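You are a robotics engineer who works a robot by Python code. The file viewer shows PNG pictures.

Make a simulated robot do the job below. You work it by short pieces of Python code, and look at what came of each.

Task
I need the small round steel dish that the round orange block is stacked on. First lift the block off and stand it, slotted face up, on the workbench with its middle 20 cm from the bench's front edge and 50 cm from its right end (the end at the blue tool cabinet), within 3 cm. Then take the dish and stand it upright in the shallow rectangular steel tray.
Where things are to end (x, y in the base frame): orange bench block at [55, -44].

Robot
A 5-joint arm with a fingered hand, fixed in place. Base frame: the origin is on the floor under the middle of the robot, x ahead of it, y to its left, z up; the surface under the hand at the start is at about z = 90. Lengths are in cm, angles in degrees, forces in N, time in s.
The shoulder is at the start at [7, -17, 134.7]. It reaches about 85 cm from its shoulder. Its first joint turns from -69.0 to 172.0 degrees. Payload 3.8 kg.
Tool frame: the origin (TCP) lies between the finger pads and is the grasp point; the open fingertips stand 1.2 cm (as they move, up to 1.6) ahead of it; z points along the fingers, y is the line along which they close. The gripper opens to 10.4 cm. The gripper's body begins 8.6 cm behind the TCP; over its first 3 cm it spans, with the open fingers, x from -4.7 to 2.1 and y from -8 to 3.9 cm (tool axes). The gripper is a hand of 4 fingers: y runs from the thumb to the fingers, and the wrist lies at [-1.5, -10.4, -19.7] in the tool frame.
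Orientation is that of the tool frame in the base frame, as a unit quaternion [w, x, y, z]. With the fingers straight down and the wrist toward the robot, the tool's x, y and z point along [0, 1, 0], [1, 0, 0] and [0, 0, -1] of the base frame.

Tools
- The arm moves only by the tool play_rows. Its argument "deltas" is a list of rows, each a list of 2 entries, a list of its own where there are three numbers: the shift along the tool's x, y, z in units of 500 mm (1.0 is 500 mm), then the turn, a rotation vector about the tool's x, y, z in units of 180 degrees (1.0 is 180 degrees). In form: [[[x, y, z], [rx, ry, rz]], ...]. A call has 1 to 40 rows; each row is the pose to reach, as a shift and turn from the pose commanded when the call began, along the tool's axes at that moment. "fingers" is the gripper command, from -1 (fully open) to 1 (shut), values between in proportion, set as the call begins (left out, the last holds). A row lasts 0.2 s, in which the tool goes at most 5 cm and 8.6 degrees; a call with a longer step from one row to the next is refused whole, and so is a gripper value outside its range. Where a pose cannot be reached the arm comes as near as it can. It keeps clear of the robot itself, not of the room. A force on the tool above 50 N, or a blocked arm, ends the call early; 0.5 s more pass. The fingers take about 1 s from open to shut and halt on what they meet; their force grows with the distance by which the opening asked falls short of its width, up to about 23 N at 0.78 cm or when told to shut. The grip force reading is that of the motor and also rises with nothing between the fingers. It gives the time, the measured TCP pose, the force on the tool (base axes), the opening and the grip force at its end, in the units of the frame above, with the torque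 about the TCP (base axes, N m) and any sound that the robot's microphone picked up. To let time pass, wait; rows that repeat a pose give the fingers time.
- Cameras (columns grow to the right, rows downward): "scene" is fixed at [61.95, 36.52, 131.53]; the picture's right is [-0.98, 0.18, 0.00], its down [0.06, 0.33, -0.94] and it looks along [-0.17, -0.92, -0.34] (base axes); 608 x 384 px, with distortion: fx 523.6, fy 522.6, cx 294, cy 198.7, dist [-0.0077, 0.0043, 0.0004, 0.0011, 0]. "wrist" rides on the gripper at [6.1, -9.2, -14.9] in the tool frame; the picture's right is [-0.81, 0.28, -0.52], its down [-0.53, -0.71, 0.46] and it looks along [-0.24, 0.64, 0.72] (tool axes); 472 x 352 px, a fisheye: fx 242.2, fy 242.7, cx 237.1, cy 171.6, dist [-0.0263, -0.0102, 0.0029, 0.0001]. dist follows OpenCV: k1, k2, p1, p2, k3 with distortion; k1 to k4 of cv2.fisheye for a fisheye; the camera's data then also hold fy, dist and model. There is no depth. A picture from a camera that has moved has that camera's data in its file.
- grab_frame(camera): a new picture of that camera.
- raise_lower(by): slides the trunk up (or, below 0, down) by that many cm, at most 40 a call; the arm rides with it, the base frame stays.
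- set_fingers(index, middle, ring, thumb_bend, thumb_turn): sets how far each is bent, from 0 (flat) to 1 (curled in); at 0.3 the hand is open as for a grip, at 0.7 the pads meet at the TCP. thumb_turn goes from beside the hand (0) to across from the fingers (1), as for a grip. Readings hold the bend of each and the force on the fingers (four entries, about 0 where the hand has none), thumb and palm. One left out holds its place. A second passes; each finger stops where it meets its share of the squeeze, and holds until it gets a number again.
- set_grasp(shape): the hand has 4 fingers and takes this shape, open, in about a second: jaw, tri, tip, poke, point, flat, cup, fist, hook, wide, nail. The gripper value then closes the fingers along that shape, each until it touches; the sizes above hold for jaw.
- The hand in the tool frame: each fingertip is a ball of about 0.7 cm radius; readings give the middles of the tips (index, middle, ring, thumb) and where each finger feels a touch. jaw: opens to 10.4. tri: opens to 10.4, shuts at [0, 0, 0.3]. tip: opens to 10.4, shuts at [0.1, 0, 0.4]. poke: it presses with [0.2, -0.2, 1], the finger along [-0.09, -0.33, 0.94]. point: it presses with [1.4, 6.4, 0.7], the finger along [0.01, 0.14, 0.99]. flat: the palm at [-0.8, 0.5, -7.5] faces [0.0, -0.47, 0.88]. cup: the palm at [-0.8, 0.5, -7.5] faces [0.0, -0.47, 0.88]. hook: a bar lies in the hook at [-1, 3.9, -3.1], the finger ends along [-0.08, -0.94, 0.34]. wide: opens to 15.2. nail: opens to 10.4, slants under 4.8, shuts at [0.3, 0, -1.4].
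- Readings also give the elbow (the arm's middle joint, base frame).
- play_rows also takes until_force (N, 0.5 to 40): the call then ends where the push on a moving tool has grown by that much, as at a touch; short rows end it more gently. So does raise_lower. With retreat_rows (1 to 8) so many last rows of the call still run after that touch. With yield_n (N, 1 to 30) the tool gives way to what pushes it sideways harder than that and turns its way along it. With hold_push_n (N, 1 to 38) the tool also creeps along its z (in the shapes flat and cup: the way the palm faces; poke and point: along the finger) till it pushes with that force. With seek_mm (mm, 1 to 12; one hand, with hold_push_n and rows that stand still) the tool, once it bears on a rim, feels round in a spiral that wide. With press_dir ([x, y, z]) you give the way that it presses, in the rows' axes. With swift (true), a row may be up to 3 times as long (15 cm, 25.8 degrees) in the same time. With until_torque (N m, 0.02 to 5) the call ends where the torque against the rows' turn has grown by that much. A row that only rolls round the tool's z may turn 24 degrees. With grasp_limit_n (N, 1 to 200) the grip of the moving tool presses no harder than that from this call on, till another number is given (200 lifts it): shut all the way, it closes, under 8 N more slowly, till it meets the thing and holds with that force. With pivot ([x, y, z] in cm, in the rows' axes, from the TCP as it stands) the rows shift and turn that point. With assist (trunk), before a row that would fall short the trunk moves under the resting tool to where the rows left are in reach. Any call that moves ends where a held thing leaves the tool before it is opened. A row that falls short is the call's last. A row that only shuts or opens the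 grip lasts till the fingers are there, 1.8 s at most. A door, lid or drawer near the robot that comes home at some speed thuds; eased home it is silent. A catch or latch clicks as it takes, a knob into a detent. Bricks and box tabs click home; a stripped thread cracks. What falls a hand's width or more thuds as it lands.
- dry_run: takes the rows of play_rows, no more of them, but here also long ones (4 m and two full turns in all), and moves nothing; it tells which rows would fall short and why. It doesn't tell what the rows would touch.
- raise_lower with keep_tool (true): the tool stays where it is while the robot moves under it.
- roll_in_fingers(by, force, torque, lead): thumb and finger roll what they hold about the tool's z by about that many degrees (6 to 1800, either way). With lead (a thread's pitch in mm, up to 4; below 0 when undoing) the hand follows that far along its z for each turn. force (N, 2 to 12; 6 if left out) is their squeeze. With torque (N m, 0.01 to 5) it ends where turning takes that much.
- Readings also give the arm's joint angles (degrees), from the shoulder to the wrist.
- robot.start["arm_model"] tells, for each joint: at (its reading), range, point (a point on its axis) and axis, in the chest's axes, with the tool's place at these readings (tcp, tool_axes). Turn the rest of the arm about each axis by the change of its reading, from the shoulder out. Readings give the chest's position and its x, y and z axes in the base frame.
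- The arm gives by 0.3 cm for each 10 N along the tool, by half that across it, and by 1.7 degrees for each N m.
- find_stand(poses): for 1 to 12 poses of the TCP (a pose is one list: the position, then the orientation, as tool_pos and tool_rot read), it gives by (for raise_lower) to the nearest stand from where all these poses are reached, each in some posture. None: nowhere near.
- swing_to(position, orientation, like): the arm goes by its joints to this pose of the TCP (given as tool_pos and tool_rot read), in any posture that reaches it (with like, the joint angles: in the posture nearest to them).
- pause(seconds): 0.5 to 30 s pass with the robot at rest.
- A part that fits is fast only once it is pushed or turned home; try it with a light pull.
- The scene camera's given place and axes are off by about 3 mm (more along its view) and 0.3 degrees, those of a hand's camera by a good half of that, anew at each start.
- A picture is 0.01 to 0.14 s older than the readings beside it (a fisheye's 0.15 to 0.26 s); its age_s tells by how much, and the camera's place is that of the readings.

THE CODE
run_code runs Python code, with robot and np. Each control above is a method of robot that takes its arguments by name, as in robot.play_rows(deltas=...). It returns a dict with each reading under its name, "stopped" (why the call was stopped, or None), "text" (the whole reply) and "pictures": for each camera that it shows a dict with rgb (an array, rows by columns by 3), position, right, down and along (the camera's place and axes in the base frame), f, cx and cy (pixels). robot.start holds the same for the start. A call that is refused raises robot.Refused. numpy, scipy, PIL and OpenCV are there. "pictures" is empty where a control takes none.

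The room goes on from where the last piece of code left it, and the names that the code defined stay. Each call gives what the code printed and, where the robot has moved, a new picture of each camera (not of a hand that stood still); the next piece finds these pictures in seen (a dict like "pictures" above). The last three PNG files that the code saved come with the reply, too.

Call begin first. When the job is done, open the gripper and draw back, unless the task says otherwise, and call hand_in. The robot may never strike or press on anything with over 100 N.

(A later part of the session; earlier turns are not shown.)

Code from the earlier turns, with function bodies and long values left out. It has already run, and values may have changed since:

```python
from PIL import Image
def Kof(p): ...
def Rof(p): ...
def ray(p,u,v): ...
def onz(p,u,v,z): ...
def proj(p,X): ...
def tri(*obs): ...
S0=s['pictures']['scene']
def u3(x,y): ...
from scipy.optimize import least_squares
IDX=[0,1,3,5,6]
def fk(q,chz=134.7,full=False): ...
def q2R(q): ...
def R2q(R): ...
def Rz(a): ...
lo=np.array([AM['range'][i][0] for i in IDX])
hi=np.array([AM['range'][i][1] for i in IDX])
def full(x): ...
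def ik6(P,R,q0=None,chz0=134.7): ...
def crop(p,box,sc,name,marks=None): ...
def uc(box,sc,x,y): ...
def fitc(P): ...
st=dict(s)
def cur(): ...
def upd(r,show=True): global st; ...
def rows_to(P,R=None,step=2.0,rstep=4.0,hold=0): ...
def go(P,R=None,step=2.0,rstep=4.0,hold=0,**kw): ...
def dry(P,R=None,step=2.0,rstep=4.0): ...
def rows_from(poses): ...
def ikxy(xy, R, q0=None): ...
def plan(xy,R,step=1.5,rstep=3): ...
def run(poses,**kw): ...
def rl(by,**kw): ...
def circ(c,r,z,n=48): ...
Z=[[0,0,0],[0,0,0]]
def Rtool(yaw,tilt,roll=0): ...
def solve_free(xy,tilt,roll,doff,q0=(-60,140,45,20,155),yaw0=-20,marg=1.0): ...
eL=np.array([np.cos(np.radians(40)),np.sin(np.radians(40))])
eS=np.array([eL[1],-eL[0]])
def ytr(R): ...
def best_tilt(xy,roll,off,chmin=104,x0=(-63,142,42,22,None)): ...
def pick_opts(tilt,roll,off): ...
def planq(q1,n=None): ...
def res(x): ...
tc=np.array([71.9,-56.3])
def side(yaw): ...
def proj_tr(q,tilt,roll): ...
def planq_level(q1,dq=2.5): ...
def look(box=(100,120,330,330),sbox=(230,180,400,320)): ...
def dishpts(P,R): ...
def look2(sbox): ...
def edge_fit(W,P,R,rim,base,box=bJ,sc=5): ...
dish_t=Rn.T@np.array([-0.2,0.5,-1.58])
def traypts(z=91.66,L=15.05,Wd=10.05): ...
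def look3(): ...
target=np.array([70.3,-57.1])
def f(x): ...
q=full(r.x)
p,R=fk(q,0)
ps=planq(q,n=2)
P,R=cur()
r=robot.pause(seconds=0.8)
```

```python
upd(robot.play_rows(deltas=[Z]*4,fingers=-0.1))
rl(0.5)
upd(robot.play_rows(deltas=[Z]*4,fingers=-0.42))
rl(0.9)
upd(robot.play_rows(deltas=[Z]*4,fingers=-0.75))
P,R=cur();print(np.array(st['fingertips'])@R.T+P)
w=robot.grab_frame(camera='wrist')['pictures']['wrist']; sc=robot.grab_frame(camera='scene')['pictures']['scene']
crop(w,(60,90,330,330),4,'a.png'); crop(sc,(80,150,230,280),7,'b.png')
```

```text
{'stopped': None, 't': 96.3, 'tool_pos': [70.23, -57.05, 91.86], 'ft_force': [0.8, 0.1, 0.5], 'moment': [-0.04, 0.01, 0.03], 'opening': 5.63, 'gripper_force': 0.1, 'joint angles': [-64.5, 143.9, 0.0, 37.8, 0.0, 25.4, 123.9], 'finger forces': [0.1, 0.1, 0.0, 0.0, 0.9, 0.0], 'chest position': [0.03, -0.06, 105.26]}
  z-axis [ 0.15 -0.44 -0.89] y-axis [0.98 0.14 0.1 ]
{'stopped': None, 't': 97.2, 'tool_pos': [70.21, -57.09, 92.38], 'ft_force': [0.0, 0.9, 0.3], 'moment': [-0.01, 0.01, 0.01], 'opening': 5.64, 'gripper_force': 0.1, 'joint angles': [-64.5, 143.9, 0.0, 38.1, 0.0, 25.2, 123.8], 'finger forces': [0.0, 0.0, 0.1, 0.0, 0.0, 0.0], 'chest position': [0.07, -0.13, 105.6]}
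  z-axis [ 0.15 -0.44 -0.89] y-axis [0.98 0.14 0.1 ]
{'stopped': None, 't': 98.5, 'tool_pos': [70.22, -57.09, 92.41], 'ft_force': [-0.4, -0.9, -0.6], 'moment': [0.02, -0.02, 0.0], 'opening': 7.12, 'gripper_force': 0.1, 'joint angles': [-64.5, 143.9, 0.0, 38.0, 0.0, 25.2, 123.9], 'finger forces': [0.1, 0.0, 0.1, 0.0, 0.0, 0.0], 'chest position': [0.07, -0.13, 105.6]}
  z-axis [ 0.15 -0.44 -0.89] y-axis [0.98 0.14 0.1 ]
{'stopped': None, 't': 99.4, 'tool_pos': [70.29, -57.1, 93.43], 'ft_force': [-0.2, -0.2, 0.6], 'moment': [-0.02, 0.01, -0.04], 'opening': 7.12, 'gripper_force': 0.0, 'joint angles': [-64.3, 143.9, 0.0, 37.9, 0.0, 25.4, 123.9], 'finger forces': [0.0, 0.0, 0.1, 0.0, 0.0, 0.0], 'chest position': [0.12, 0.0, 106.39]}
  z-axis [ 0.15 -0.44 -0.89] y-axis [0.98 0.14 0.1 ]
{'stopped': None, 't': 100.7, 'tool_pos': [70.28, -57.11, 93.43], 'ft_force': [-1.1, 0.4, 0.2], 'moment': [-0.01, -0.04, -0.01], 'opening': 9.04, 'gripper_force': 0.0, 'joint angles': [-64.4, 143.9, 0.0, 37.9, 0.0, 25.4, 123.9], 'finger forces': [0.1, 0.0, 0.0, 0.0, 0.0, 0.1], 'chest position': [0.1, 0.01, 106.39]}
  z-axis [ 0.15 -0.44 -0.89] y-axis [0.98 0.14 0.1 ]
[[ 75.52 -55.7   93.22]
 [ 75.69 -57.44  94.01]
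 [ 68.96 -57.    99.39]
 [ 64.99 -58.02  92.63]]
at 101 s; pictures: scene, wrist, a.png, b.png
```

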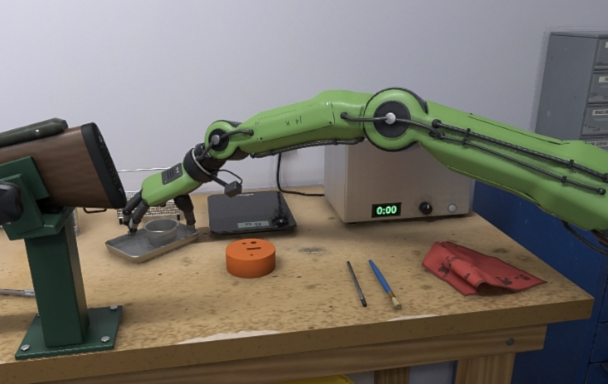

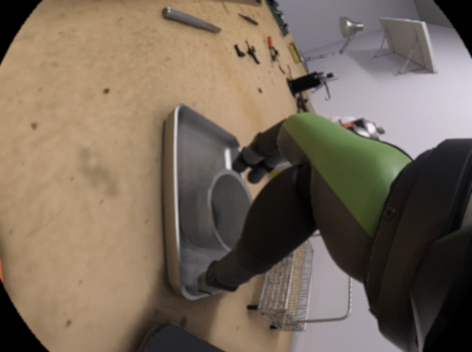

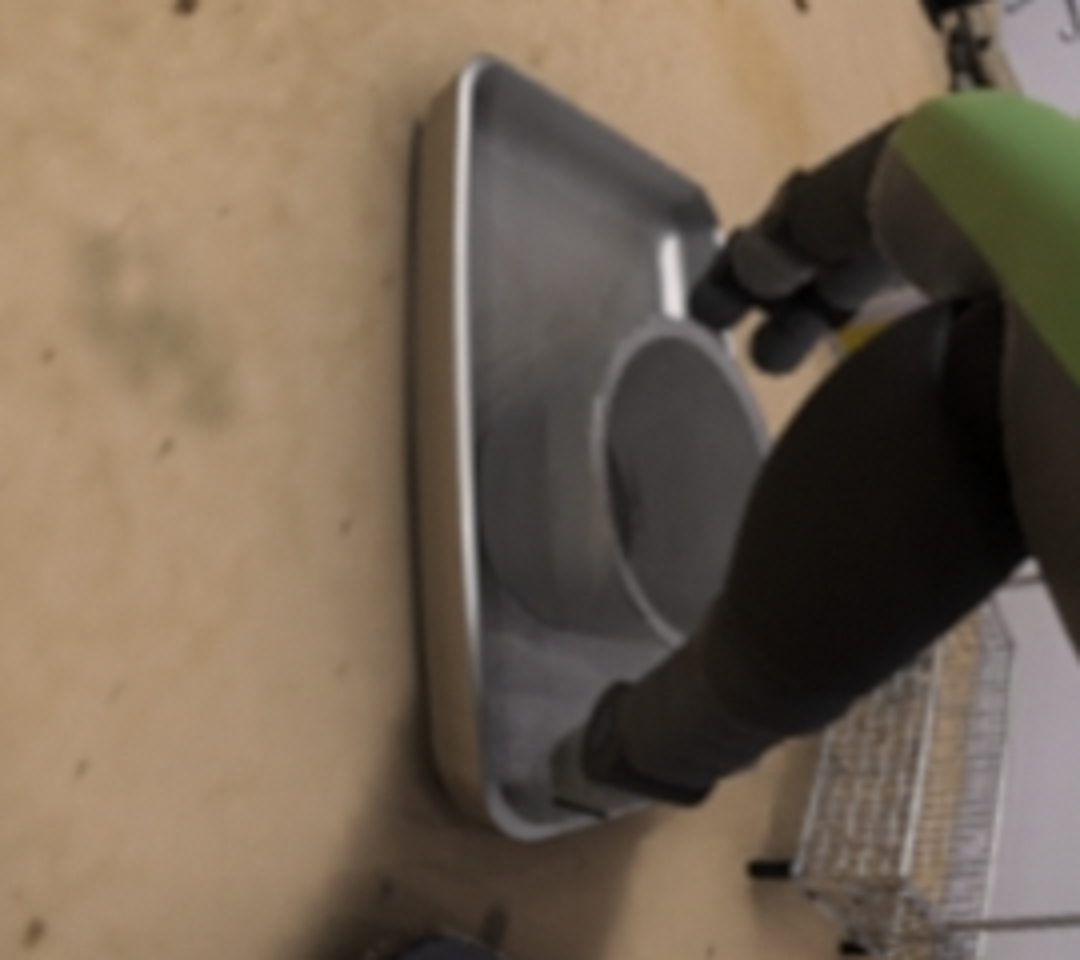

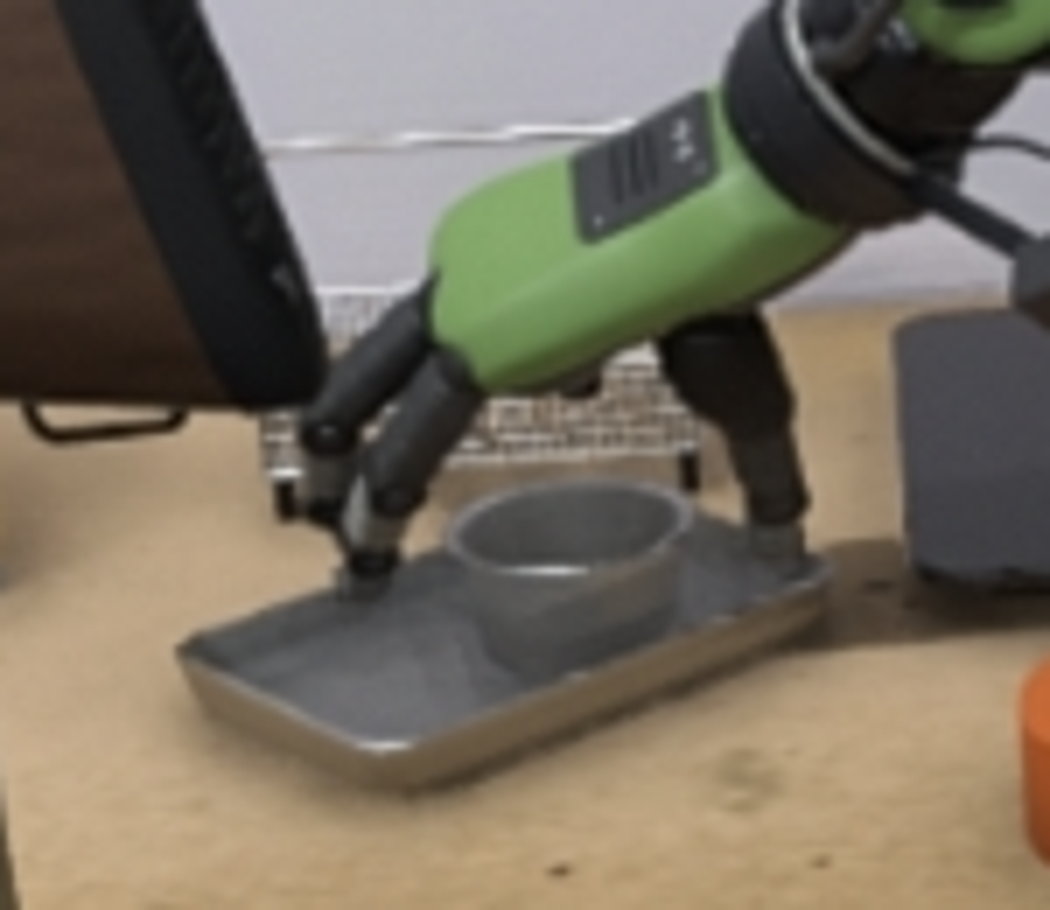

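```python
rl(4); rl(12)
upd(robot.play_rows(deltas=[Z]*3,fingers=-1))
W18=robot.grab_frame(camera='wrist')['pictures']['wrist']
rl(14)
robot.pause(seconds=2)
W19=robot.grab_frame(camera='wrist')['pictures']['wrist'];S19=robot.grab_frame(camera='scene')['pictures']['scene']
bK=(60,140,190,300)
crop(W18,bK,7,'a.png')
Image.fromarray(np.vstack([S0['rgb'][100:384],S19['rgb'][100:384]])).resize((1520,1420),Image.BICUBIC).save('b.png')
crop(S19,(90,200,300,290),7,'c.png',proj(S19,circ((55,-44),4.15,93.4,24)-[.5,.1,0]))
```

```text
{'stopped': None, 't': 101.8, 'tool_pos': [70.23, -57.2, 97.21], 'ft_force': [0.1, -0.3, 0.5], 'moment': [0.03, 0.0, 0.01], 'opening': 9.04, 'gripper_force': 0.1, 'joint angles': [-64.5, 143.9, 0.0, 38.0, 0.0, 25.2, 123.9], 'finger forces': [0.0, 0.1, 0.0, 0.0, 0.0, 0.1], 'chest position': [-0.01, -0.12, 110.49]}
  z-axis [ 0.15 -0.44 -0.89] y-axis [0.98 0.14 0.1 ]
{'stopped': None, 't': 103.9, 'tool_pos': [70.45, -57.14, 109.19], 'ft_force': [0.2, -0.8, 0.2], 'moment': [0.02, 0.04, 0.03], 'opening': 9.04, 'gripper_force': 0.1, 'joint angles': [-64.6, 143.9, 0.0, 37.8, 0.0, 25.4, 123.9], 'finger forces': [0.0, 0.0, 0.1, 0.0, 0.0, 0.0], 'chest position': [0.04, -0.17, 122.45]}
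  z-axis [ 0.15 -0.44 -0.89] y-axis [0.99 0.14 0.1 ]
{'stopped': None, 't': 104.8, 'tool_pos': [70.33, -57.06, 109.35], 'ft_force': [0.2, 0.5, -0.1], 'moment': [-0.02, 0.04, -0.01], 'opening': 10.38, 'gripper_force': 0.2, 'joint angles': [-64.4, 143.9, 0.0, 38.0, 0.0, 25.3, 123.8], 'finger forces': [0.0, 0.1, 0.0, 0.0, 0.0, 0.0], 'chest position': [0.01, -0.15, 122.46]}
  z-axis [ 0.15 -0.44 -0.89] y-axis [0.98 0.14 0.1 ]
{'stopped': None, 't': 107.1, 'tool_pos': [70.38, -57.11, 123.13], 'ft_force': [-0.1, 0.5, -1.2], 'moment': [0.01, -0.02, 0.04], 'opening': 10.38, 'gripper_force': 0.0, 'joint angles': [-64.5, 143.9, 0.0, 38.0, 0.0, 25.2, 123.9], 'finger forces': [0.1, 0.0, 0.0, 0.0, 0.0, 0.0], 'chest position': [0.02, -0.09, 136.58]}
  z-axis [ 0.15 -0.44 -0.89] y-axis [0.99 0.14 0.1 ]
at 109 s; pictures: scene, wrist, a.png, b.png, c.png
```

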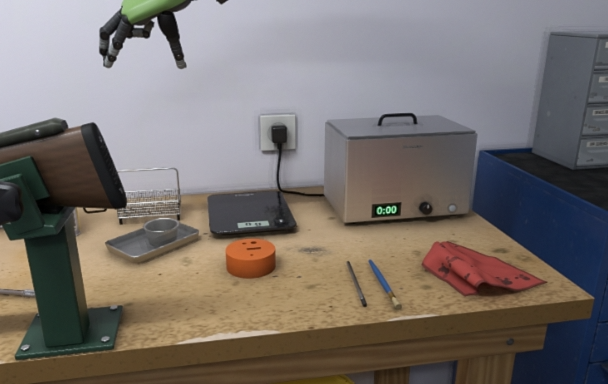

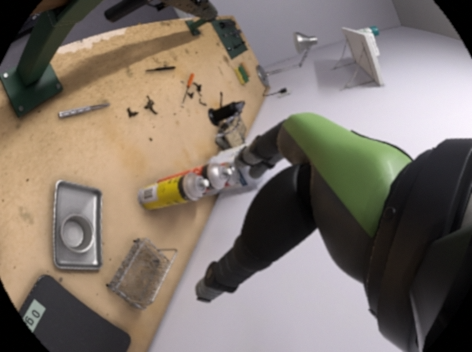

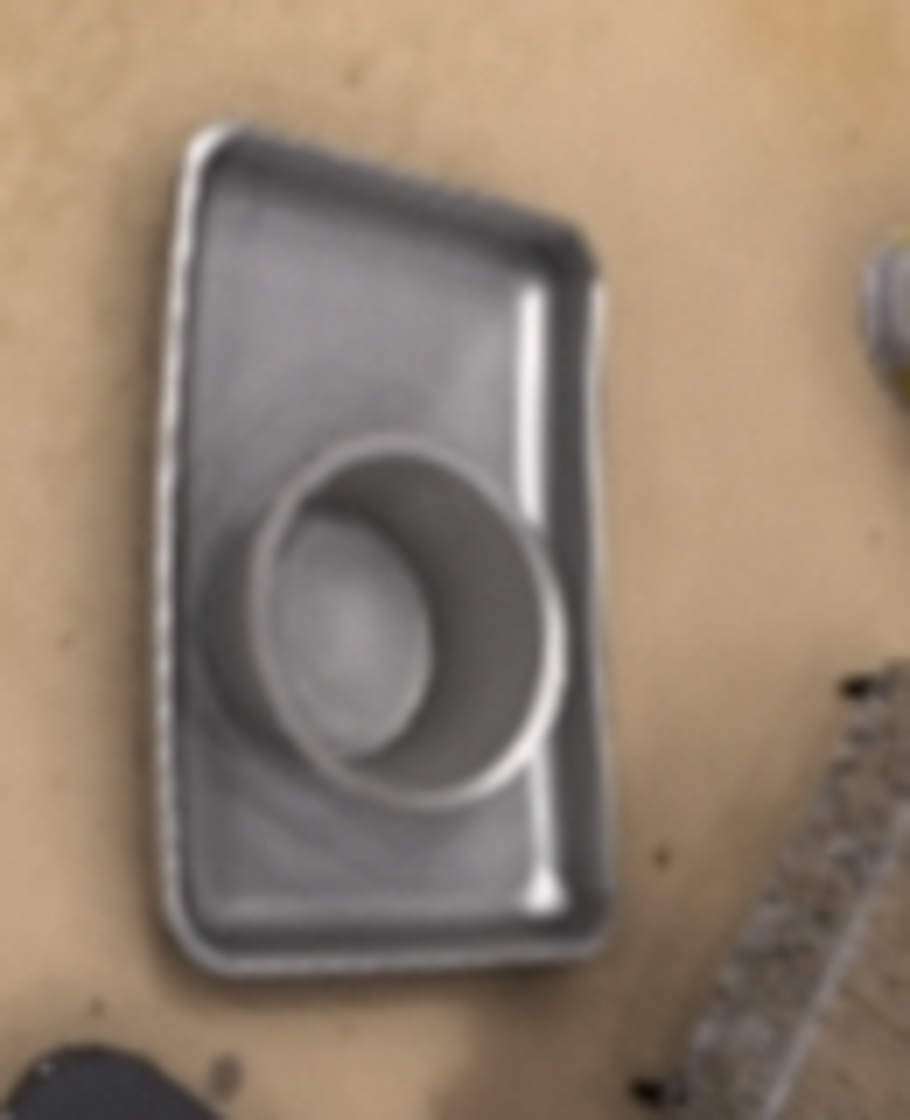

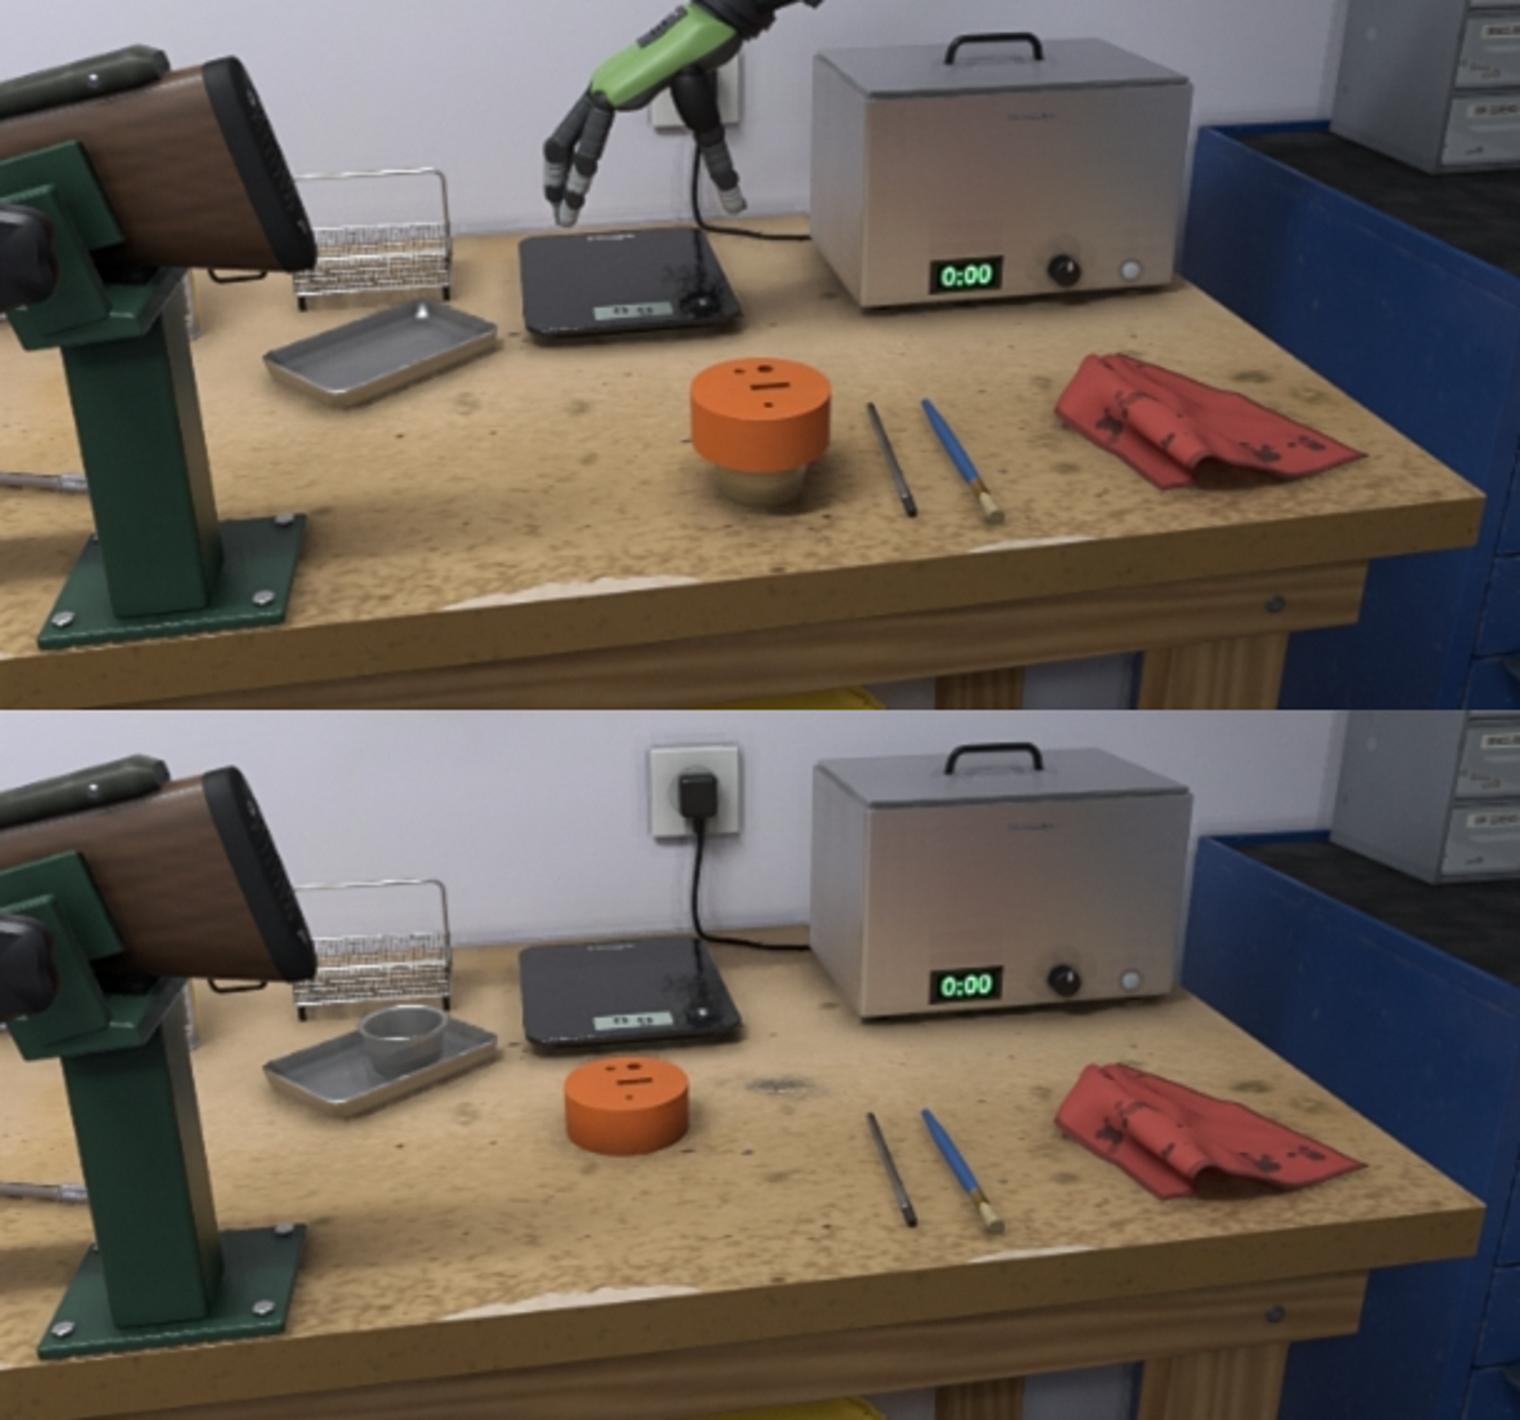

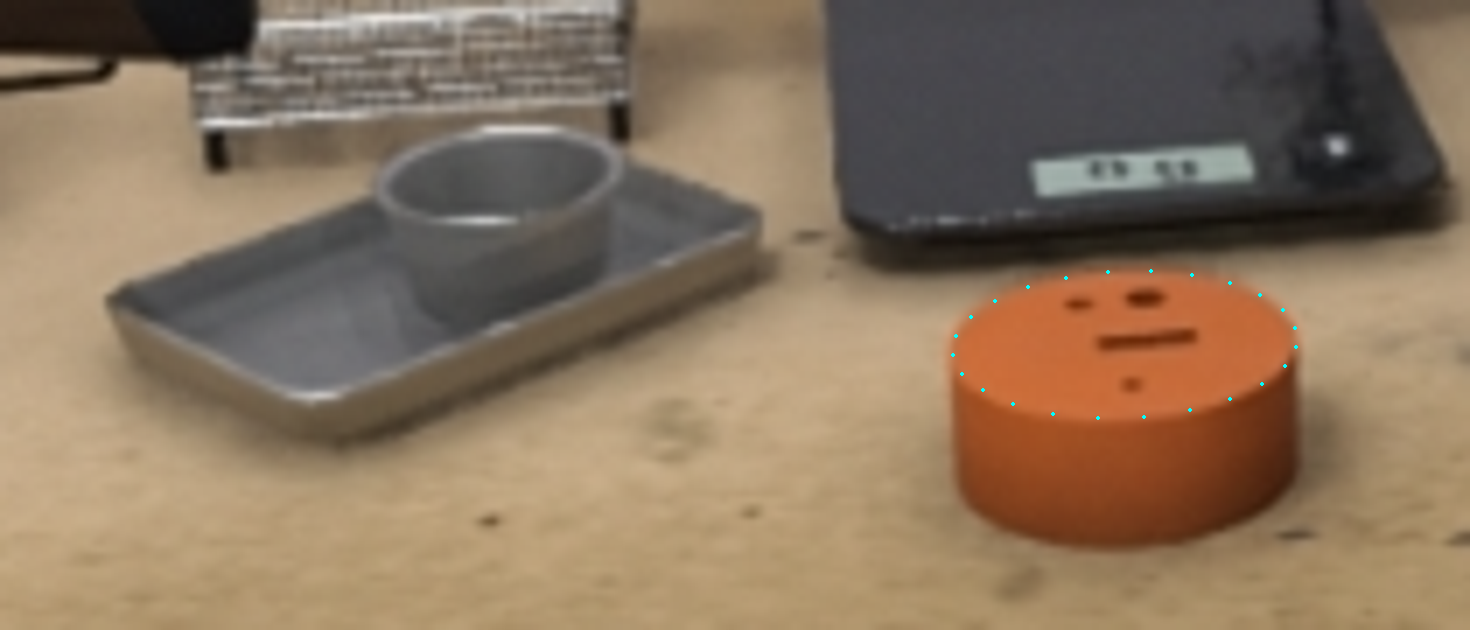

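Request:
hand_in()

```text
Handed in.
```

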